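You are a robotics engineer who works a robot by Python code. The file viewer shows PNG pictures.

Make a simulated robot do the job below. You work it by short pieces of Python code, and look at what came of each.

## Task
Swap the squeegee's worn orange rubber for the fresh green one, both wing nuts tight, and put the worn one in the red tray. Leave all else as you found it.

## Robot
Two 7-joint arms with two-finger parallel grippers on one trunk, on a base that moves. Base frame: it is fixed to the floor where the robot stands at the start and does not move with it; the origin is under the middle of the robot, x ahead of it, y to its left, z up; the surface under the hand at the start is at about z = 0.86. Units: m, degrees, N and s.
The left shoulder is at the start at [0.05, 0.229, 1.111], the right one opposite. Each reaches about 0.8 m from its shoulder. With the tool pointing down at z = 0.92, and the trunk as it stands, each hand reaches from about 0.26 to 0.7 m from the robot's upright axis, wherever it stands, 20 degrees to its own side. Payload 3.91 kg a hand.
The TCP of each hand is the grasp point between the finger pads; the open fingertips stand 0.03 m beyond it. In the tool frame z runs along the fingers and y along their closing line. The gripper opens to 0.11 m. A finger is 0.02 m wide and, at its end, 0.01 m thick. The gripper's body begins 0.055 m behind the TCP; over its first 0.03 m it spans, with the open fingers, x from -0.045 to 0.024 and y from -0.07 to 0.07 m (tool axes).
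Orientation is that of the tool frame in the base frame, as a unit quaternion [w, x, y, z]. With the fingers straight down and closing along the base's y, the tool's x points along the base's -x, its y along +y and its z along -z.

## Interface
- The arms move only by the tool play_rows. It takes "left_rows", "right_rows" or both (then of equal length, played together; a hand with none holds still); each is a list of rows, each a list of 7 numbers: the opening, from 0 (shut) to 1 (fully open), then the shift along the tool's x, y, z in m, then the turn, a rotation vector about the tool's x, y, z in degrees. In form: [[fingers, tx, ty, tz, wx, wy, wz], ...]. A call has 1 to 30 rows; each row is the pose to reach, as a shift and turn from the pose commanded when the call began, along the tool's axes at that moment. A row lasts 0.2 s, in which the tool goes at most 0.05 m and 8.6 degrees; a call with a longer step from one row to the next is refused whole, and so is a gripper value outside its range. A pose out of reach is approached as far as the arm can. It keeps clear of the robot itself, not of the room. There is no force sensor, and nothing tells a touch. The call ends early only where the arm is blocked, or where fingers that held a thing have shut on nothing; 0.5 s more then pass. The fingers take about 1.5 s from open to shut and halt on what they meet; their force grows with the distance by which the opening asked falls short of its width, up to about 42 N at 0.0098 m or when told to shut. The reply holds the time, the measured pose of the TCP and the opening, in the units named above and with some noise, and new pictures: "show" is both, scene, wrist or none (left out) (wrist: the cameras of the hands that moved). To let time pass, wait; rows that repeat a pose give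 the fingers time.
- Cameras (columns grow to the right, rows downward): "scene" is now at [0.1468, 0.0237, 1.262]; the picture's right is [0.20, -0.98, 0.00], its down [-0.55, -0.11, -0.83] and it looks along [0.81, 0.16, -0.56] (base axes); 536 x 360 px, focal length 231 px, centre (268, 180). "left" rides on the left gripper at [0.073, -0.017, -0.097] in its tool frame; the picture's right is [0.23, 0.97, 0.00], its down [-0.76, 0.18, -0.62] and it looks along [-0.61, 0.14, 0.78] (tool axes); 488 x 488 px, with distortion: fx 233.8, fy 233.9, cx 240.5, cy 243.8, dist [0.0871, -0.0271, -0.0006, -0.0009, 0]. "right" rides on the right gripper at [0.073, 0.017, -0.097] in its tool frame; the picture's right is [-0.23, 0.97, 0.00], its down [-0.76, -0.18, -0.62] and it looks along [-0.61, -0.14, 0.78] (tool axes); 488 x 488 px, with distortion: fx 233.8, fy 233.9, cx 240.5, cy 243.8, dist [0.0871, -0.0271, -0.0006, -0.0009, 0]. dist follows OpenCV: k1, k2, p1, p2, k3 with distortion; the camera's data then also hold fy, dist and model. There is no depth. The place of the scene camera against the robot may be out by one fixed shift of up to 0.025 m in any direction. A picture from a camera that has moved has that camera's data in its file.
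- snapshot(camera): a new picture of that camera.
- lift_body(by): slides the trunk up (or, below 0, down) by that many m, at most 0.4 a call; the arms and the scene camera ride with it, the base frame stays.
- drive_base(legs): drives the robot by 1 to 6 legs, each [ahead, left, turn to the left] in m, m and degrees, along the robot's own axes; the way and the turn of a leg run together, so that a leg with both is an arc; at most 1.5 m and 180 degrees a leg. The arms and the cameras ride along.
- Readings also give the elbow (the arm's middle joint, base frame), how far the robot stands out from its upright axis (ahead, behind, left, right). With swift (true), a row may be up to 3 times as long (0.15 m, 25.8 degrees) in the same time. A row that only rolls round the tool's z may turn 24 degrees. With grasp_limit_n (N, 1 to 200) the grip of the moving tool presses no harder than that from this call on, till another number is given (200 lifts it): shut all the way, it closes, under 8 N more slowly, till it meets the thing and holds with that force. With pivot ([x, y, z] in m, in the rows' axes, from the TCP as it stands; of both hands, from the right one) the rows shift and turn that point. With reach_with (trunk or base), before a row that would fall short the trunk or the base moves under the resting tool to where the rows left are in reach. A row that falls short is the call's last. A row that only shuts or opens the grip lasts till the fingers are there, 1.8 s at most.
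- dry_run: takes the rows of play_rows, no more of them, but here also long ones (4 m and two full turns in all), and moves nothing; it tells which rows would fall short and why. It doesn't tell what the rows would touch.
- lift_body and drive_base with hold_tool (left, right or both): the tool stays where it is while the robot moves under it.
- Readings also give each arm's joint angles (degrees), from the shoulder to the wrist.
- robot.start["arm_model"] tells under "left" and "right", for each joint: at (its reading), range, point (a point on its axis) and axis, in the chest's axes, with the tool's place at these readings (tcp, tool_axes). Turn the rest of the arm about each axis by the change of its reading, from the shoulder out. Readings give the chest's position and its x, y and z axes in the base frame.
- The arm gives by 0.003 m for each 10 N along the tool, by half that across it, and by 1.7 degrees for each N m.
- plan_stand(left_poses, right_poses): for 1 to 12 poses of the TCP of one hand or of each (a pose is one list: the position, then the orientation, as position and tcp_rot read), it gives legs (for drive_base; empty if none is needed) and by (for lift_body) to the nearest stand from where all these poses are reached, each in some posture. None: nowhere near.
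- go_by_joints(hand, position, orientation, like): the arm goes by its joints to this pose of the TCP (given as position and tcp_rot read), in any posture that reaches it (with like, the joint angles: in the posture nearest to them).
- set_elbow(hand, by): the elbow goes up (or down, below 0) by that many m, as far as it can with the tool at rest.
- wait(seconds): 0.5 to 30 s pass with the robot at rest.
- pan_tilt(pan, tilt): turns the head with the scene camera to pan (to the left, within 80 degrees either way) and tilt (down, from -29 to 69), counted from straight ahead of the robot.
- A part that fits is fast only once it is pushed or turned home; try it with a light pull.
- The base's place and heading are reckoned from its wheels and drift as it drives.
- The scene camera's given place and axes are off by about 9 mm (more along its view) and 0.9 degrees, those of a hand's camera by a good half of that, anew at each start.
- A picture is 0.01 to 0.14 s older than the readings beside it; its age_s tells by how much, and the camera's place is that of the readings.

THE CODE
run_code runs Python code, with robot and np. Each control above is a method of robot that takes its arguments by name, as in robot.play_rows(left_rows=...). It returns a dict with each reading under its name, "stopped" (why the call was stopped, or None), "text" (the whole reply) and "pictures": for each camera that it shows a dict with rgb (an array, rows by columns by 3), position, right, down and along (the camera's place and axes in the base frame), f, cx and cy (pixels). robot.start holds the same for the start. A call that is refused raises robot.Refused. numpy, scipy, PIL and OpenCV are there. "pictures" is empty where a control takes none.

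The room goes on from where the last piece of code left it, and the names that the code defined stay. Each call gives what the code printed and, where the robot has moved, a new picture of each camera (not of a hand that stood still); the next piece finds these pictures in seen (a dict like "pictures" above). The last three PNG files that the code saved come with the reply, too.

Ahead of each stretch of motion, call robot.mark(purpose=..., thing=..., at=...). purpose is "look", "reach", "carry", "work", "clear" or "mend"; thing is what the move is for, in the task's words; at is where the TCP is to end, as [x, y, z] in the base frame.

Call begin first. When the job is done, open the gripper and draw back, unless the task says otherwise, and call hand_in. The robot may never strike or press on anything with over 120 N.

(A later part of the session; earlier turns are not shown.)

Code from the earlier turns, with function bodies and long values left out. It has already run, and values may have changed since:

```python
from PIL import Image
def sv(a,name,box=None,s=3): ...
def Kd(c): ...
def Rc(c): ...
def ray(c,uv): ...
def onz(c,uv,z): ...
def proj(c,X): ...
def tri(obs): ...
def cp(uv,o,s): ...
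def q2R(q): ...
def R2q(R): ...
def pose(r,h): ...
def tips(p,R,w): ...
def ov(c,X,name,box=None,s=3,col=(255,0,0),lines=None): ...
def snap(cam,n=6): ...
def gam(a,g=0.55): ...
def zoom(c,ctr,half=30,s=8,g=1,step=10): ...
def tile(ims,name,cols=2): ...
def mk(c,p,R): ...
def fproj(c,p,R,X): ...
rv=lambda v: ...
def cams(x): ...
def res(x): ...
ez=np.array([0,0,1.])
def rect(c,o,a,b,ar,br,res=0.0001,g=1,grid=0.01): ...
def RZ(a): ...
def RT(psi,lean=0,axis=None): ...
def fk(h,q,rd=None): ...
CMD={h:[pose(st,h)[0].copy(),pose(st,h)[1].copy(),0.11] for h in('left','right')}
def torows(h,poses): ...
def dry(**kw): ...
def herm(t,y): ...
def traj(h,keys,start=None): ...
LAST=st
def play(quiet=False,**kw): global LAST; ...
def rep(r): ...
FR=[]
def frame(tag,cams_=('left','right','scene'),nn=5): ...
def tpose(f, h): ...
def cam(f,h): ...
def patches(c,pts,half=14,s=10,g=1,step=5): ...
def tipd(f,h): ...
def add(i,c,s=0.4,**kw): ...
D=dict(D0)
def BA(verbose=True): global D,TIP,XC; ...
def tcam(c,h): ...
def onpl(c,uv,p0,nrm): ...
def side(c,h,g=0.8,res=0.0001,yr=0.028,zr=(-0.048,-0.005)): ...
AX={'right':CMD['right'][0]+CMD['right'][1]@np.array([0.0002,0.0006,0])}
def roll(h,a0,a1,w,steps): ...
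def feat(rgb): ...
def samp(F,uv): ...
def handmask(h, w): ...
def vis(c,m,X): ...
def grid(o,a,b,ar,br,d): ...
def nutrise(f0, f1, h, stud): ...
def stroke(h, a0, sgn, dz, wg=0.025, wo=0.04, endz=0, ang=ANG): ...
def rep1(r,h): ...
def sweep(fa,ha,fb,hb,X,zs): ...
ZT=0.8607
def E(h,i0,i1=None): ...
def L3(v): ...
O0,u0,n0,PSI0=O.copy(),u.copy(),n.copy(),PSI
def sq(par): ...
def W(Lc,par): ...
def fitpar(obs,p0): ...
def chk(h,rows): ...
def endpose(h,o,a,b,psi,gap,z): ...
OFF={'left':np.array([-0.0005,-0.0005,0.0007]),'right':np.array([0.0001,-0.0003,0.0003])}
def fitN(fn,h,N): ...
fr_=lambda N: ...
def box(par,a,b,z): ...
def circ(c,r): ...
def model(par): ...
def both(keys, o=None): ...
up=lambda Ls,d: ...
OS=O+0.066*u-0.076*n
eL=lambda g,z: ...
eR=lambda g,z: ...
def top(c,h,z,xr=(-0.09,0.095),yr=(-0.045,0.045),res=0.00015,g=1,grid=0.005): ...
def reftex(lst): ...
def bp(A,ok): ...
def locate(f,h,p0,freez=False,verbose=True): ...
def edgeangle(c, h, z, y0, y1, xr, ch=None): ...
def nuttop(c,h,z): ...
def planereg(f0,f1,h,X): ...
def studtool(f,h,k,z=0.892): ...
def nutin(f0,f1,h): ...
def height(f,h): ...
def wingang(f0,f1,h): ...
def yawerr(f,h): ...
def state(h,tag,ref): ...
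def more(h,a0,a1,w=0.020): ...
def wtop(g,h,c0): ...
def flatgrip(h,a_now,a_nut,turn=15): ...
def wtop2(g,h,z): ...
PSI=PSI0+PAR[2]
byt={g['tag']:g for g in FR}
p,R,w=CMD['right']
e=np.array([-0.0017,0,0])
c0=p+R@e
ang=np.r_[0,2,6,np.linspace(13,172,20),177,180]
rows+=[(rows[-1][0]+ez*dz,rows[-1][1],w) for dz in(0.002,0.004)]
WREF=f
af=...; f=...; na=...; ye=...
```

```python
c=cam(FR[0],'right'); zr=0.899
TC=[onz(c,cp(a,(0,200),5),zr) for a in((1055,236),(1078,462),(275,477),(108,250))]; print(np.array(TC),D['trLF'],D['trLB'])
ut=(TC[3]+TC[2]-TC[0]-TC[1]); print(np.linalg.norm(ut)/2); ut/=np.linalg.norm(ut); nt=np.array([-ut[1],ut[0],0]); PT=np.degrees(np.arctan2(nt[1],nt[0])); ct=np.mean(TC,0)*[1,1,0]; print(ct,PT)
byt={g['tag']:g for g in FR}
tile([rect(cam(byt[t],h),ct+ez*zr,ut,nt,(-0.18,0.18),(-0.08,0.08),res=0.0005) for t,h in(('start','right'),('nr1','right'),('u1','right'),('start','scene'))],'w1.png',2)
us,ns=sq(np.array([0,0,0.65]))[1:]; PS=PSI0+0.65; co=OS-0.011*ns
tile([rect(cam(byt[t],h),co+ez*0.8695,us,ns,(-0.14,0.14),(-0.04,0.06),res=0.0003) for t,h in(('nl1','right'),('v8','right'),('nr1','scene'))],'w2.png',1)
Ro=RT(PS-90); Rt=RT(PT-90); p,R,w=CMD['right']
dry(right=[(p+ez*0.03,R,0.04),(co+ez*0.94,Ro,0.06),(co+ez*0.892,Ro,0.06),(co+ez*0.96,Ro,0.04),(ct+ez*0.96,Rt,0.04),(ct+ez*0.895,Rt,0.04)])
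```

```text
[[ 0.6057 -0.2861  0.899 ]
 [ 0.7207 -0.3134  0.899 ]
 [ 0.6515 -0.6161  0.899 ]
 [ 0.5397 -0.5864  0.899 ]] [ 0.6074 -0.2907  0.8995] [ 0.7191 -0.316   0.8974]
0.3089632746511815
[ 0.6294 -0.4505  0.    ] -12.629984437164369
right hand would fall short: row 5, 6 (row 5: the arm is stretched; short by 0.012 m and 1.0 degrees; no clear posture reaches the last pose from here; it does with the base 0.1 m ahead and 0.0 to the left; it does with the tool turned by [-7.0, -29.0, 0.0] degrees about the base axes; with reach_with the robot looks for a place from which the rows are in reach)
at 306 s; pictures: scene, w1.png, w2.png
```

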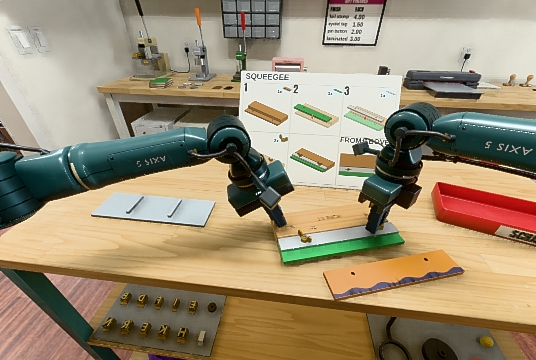

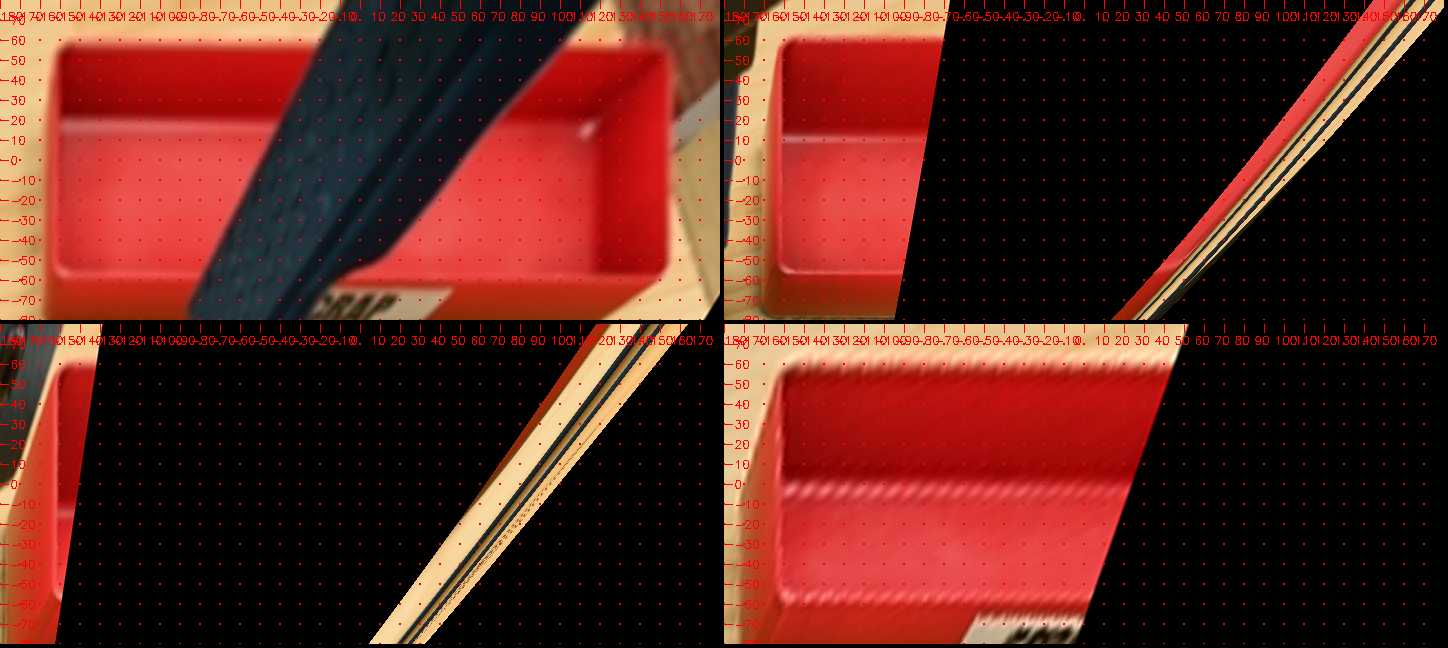

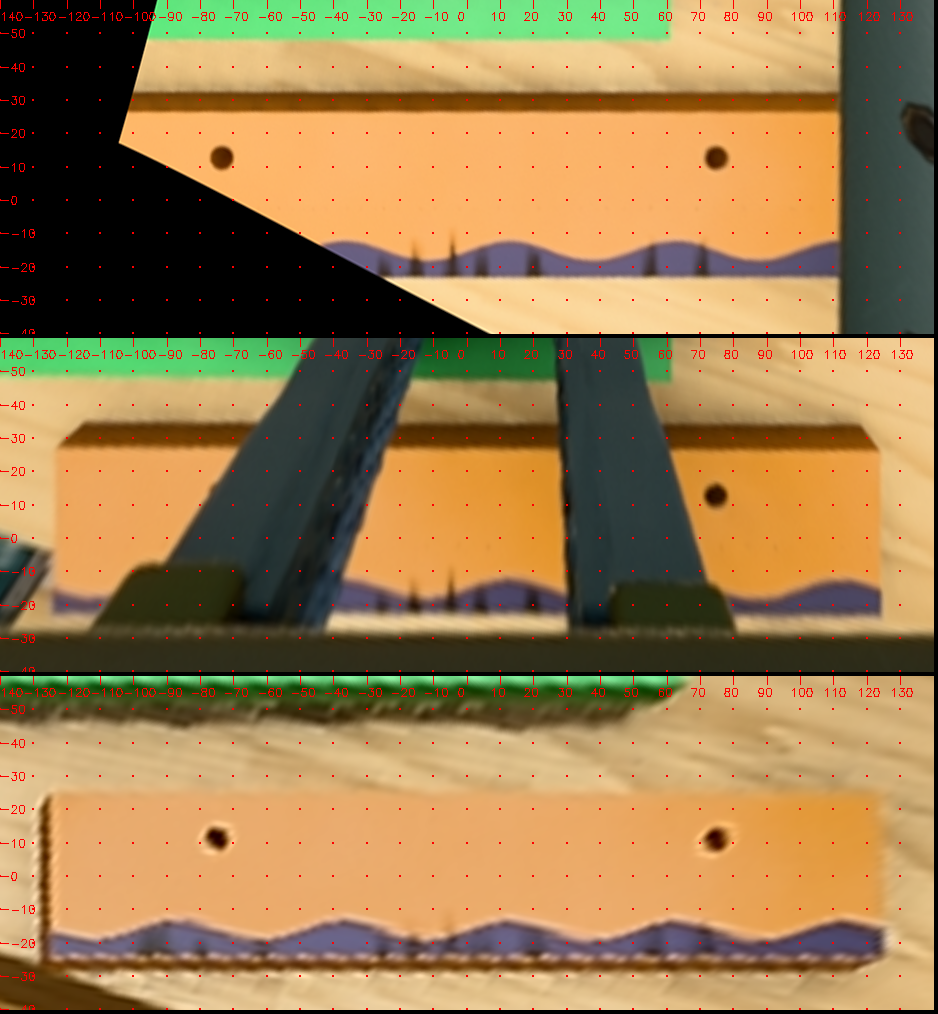

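```python
co=OS-0.011*ns+0.0015*ns
Rt=RT(PT-90,7,ut); print(Rt[:,2]@nt)
ZF=ZT+0.003; GZ=0.0315   # tray floor; rubber's underside in the tool
def trayp(z): return ct-0.008*ut-0.001*nt+ez*(z+0.025*np.sin(np.radians(7)))-GZ*Rt[:,2]
p,R,w=CMD['right']; pl,Rl,wl=CMD['left']
d=dry(right=[(p+ez*0.03,R,0.04),(co+ez*0.94,Ro,0.06),(co+ez*0.892,Ro,0.06),(co+ez*0.96,Ro,0.04),(trayp(0.925),Rt,0.04),(trayp(ZF),Rt,0.04)])
po=co+ez*0.925-OFF['right']
rr=[(p,R,0.036)]+traj('right',[(4,p+ez*0.028,R,0.036),(16,po,Ro,0.062)],start=(p,R,0.036))
ll=[(pl,Rl,wl)]+traj('left',[(4,pl+ez*0.025,Rl,0.0),(16,np.array([0.43,0.24,1.01]),RT(5),0.11)])
print(chk('right',rr),chk('left',ll))
robot.mark(purpose='reach',thing='worn orange rubber',at=L3(co+ez*0.892))
r=play(left=ll,right=rr); f=frame('o1'); zt=tpose(f,'right')[0][2]
Image.fromarray(top(f['right'],'right',zt-0.8695,xr=(-0.11,0.095),yr=(-0.04,0.06))).save('w1.png')
```

```text
0.12186934340514745
every row is in reach
(np.float64(0.01075233741103385), np.float64(7.849663147458927)) (np.float64(0.023418671903650826), np.float64(3.7324396278518925))
l t 311.1 p [0.4309 0.24   1.0106] err mm [0.9 0.  0.6] deg [ 0.   -0.11 -0.3 ] w 0.1097 q [91.5, 53.6, -75.3, 108.1, -84.2, 104.8, -119.7]
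r t 311.1 p [ 0.4411 -0.1577  0.9229] err mm [ 0.2  0.1 -1.7] deg [-0.06 -0.1  -0.02] w 0.0617 q [95.8, 41.7, -96.7, 106.5, -86.6, 86.1, -49.1]
at 311 s; pictures: scene, right, left, w1.png
```

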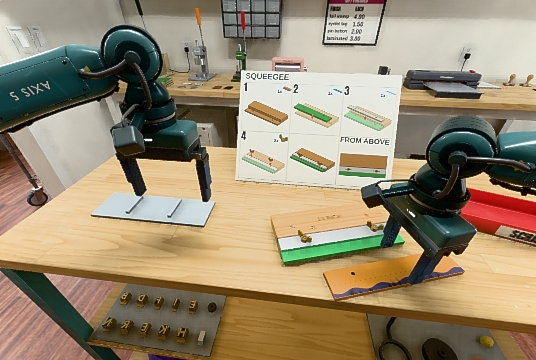

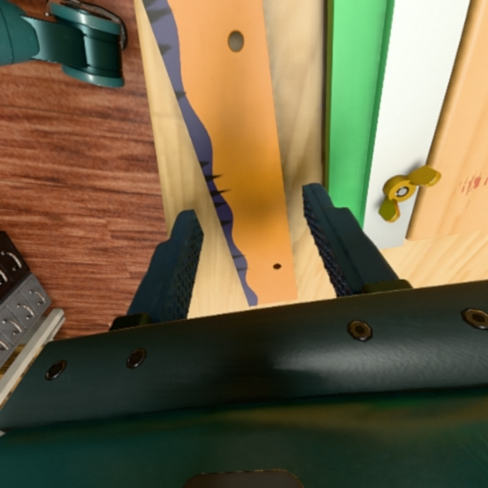

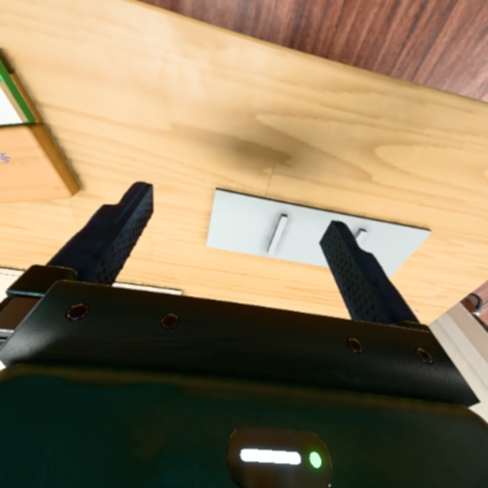

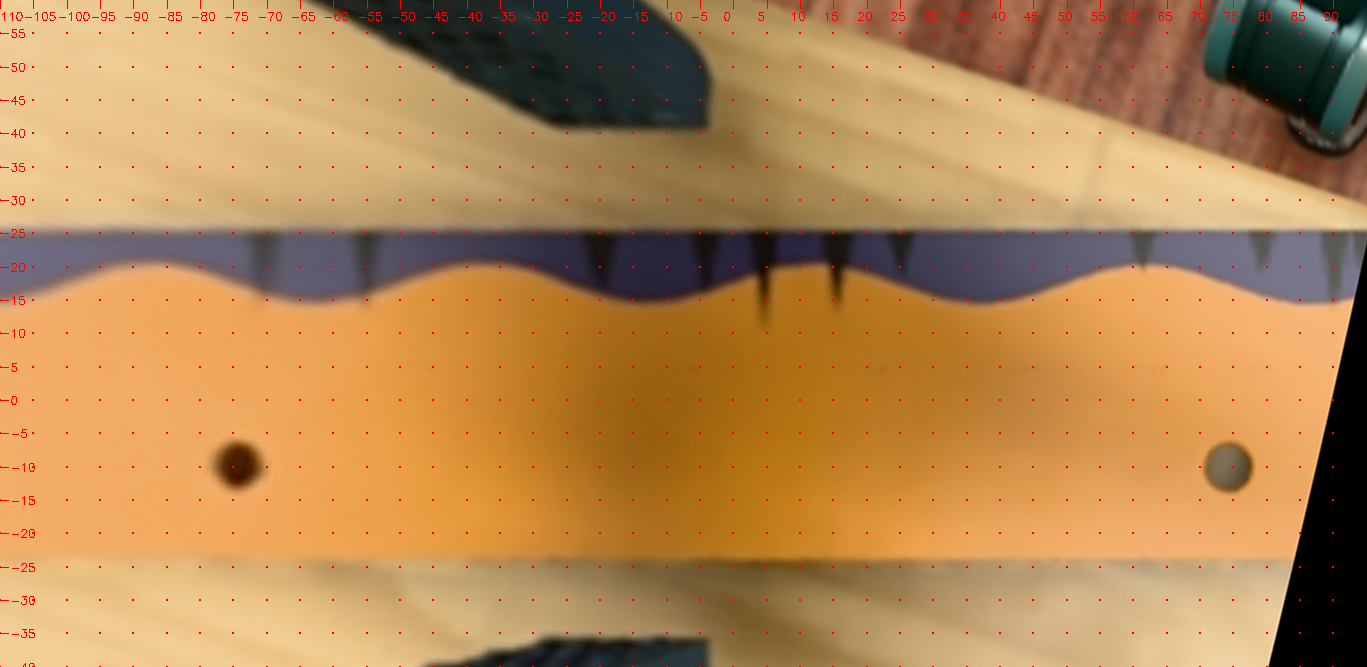

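```python
p,R,w=CMD['right']; pg=(p+R@np.array([0,-0.0008,0]))*[1,1,0]+ez*0.8924
r=play(right=traj('right',[(6,pg,R,0.059)])+[(pg,R,0.059),(pg,R,0.053),(pg,R,0.040)])
if abs(r['right_grip_width']-0.049)<0.002:
    w=0.040; ph=trayp(0.912)
    rr=traj('right',[(6,pg+ez*0.05+0.04*(ph-pg),R,w),(13,(pg+ph)/2*[1,1,0]+ez*0.965,RT((PS+PT)/2-90,3,ut),w),(22,ph,Rt,w)])
    robot.mark(purpose='carry',thing='worn orange rubber',at=L3(trayp(ZF)))
    r=play(right=rr); f=frame('o2')
    Image.fromarray(rect(cam(f,'right'),ct+ez*zr,ut,nt,(-0.12,0.18),(-0.08,0.08),res=0.00025)).save('w1.png')
```

```text
l t 313.3 p [0.4309 0.24   1.0105] err mm [0.9 0.  0.5] deg [ 0.   -0.11 -0.3 ] w 0.1097 q [92.9, 53.8, -77.0, 108.1, -83.6, 103.9, -119.8]
r t 313.3 p [ 0.4419 -0.1581  0.8923] err mm [ 1.7  0.  -0.1] deg [-0.06 -0.1  -0.02] w 0.0493 q [93.5, 41.4, -99.6, 106.3, -89.5, 82.3, -48.9]
l t 318.2 p [0.431  0.2399 1.0105] err mm [ 1.  -0.1  0.5] deg [ 0.   -0.11 -0.3 ] w 0.1097 q [92.9, 53.8, -77.1, 108.2, -83.6, 103.9, -119.8]
r t 318.2 p [ 0.6258 -0.4421  0.9454] err mm [-0.6 -0.5 -0.9] deg [-0.37  0.03 -0.  ] w 0.0493 q [94.2, 38.3, -95.4, 36.5, -87.3, 84.1, -79.4]
at 318 s; pictures: scene, right, w1.png
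```

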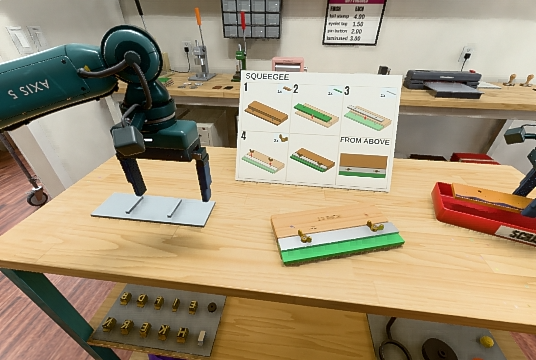

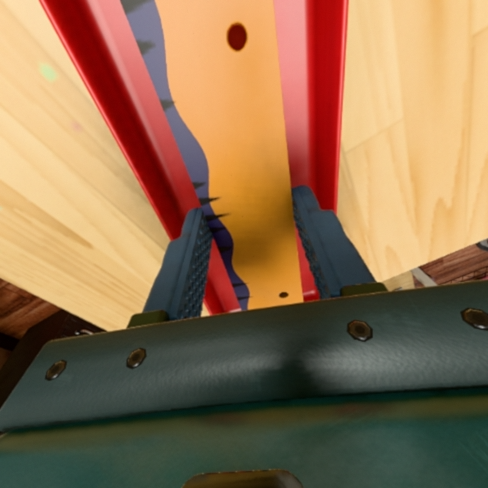

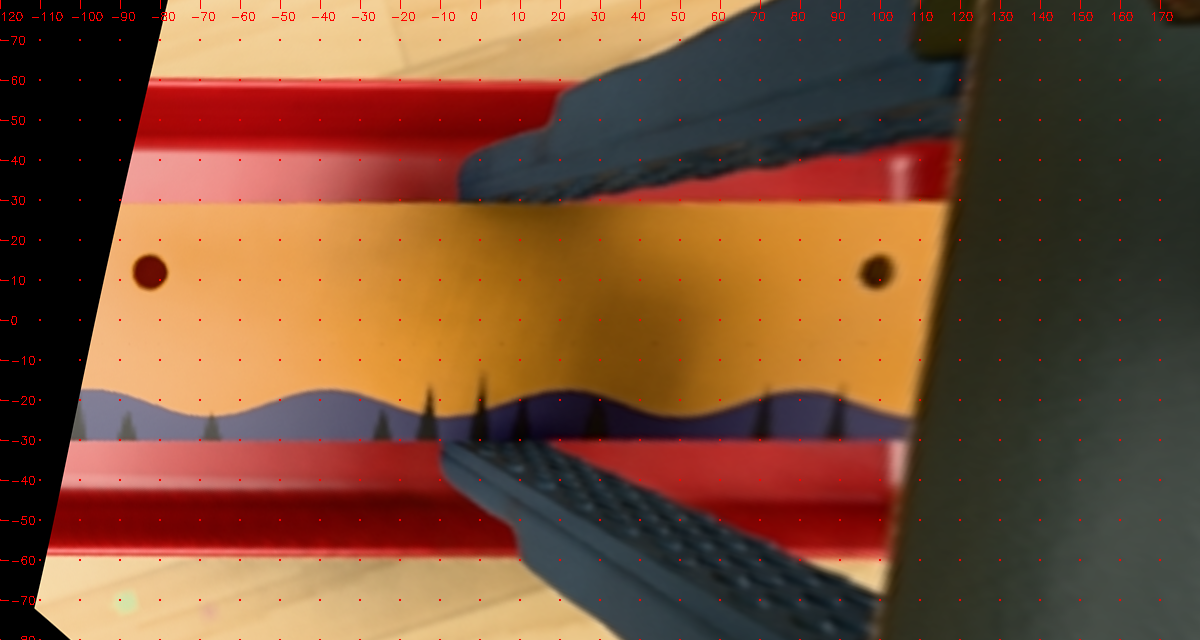

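```python
LN=5; Rt=RT(PT-90,LN,ut)
def trayp(z): return ct-0.008*ut-0.001*nt+ez*(z+0.025*np.sin(np.radians(LN)))-GZ*Rt[:,2]
rr=traj('right',[(6,trayp(0.872),Rt,w),(10,trayp(0.8628),Rt,w)])
d=dry(right=rr)
if 'every row' in d['text']:
    r=play(right=rr); f=frame('o3'); print(tpose(f,'right')[0]-CMD['right'][0])
```

```text
every row is in reach
l t 320.3 p [0.4308 0.2401 1.0106] err mm [0.8 0.1 0.6] deg [ 0.   -0.11 -0.3 ] w 0.1097 q [92.8, 53.8, -77.1, 108.2, -83.6, 103.9, -119.8]
r t 320.3 p [ 0.6272 -0.4421  0.8984] err mm [-0.3 -0.2  2. ] deg [-0.02  0.03  0.04] w 0.0493 q [88.9, 35.1, -95.0, 29.9, -86.3, 81.5, -82.6]
[0.0004 0.0002 0.0025]
at 320 s; pictures: scene, right
```

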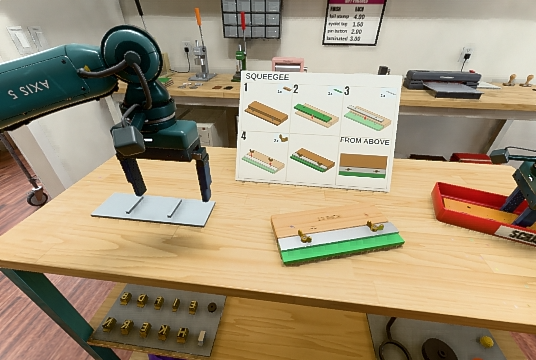

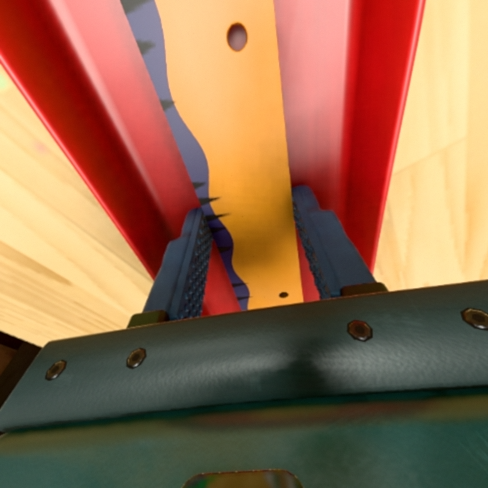

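```python
p,R,w=CMD['right']; p1=p+ez*0.0015; pe=np.array([0.52,-0.40,1.03])
robot.mark(purpose='clear',thing='worn orange rubber in the red tray',at=L3(pe))
rr=[(p1,R,0.046),(p1,R,0.058)]+traj('right',[(6,p1-0.055*R[:,2],R,0.058),(14,pe,RT(-75),0.11)],start=(p1,R,0.058))
r=play(right=rr); f=frame('end')
cs=cam(f,'scene'); c0_=cam(FR[0],'scene')
tile([rect(c,ez*0.861,np.array([0,-1.,0]),np.array([1.,0,0]),(-0.62,0.62),(0.33,0.80),res=0.001,grid=0.05) for c in(c0_,cs)],'w1.png',1)
sv(f['scene']['rgb'],'w2.png',(255,165,536,285),5)
```

```text
l t 324.0 p [0.4309 0.2401 1.0104] err mm [0.9 0.1 0.4] deg [ 0.   -0.11 -0.3 ] w 0.1097 q [92.8, 53.8, -77.1, 108.2, -83.6, 103.8, -119.8]
r t 324.0 p [ 0.519  -0.4004  1.0288] err mm [-1.  -0.4 -1.2] deg [-0.25  0.05  0.11] w 0.11 q [106.4, 55.7, -95.6, 74.0, -83.5, 100.3, -86.6]
at 324 s; pictures: scene, right, w1.png, w2.png
```

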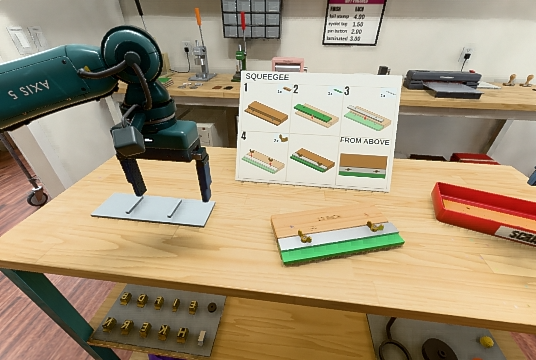

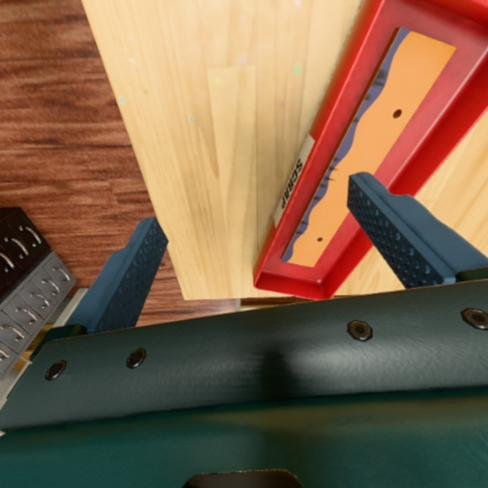

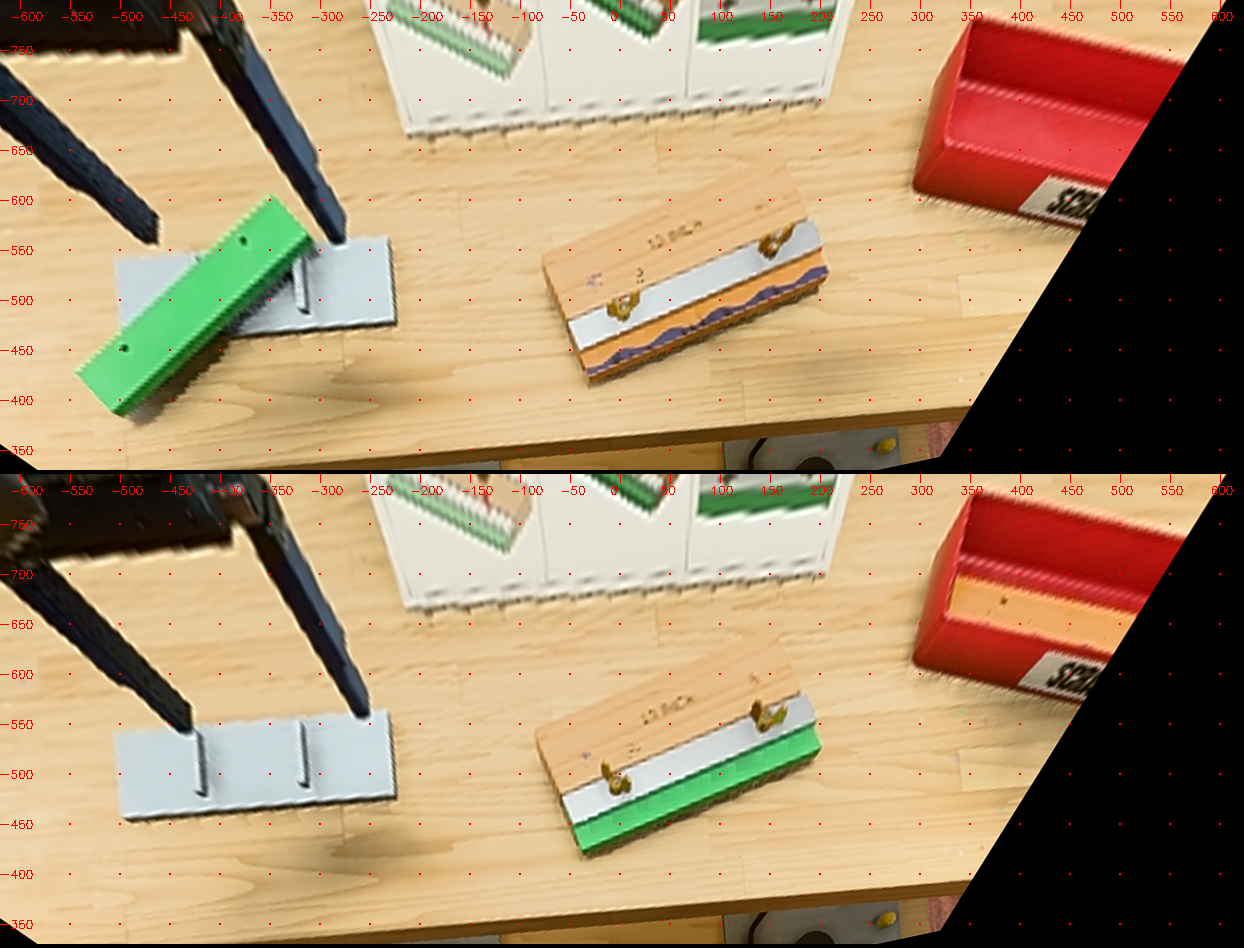

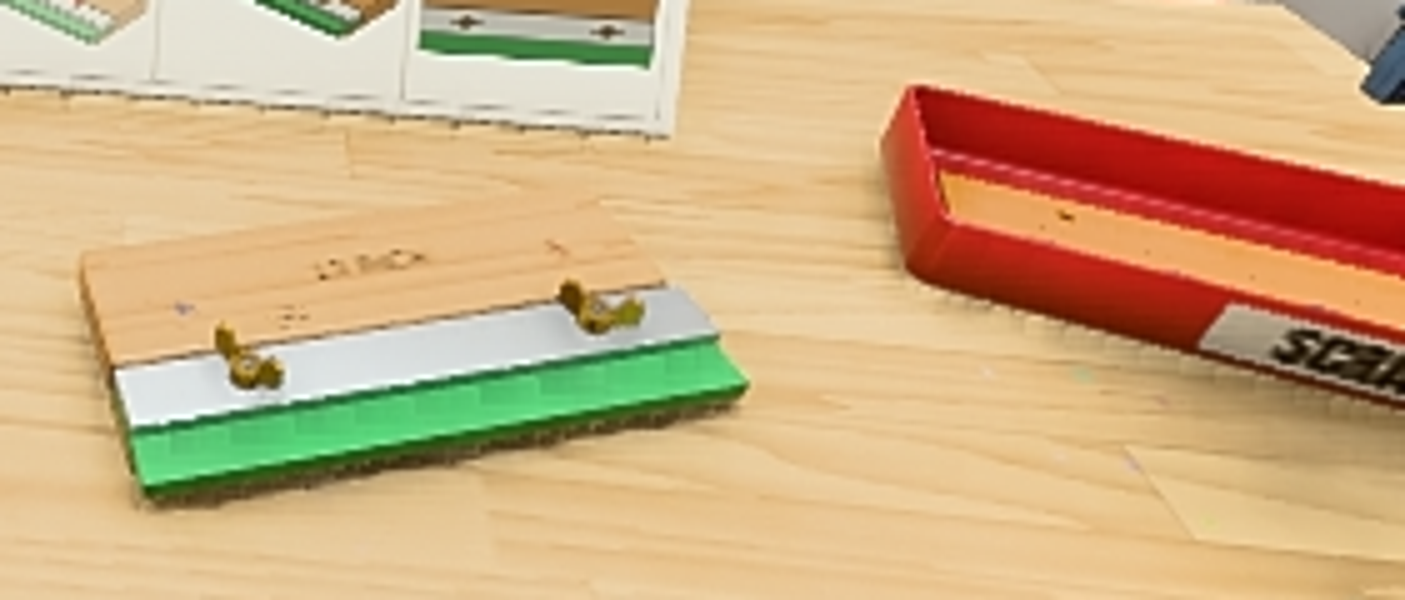

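Request:
hand_in()

```text
Handed in.
```

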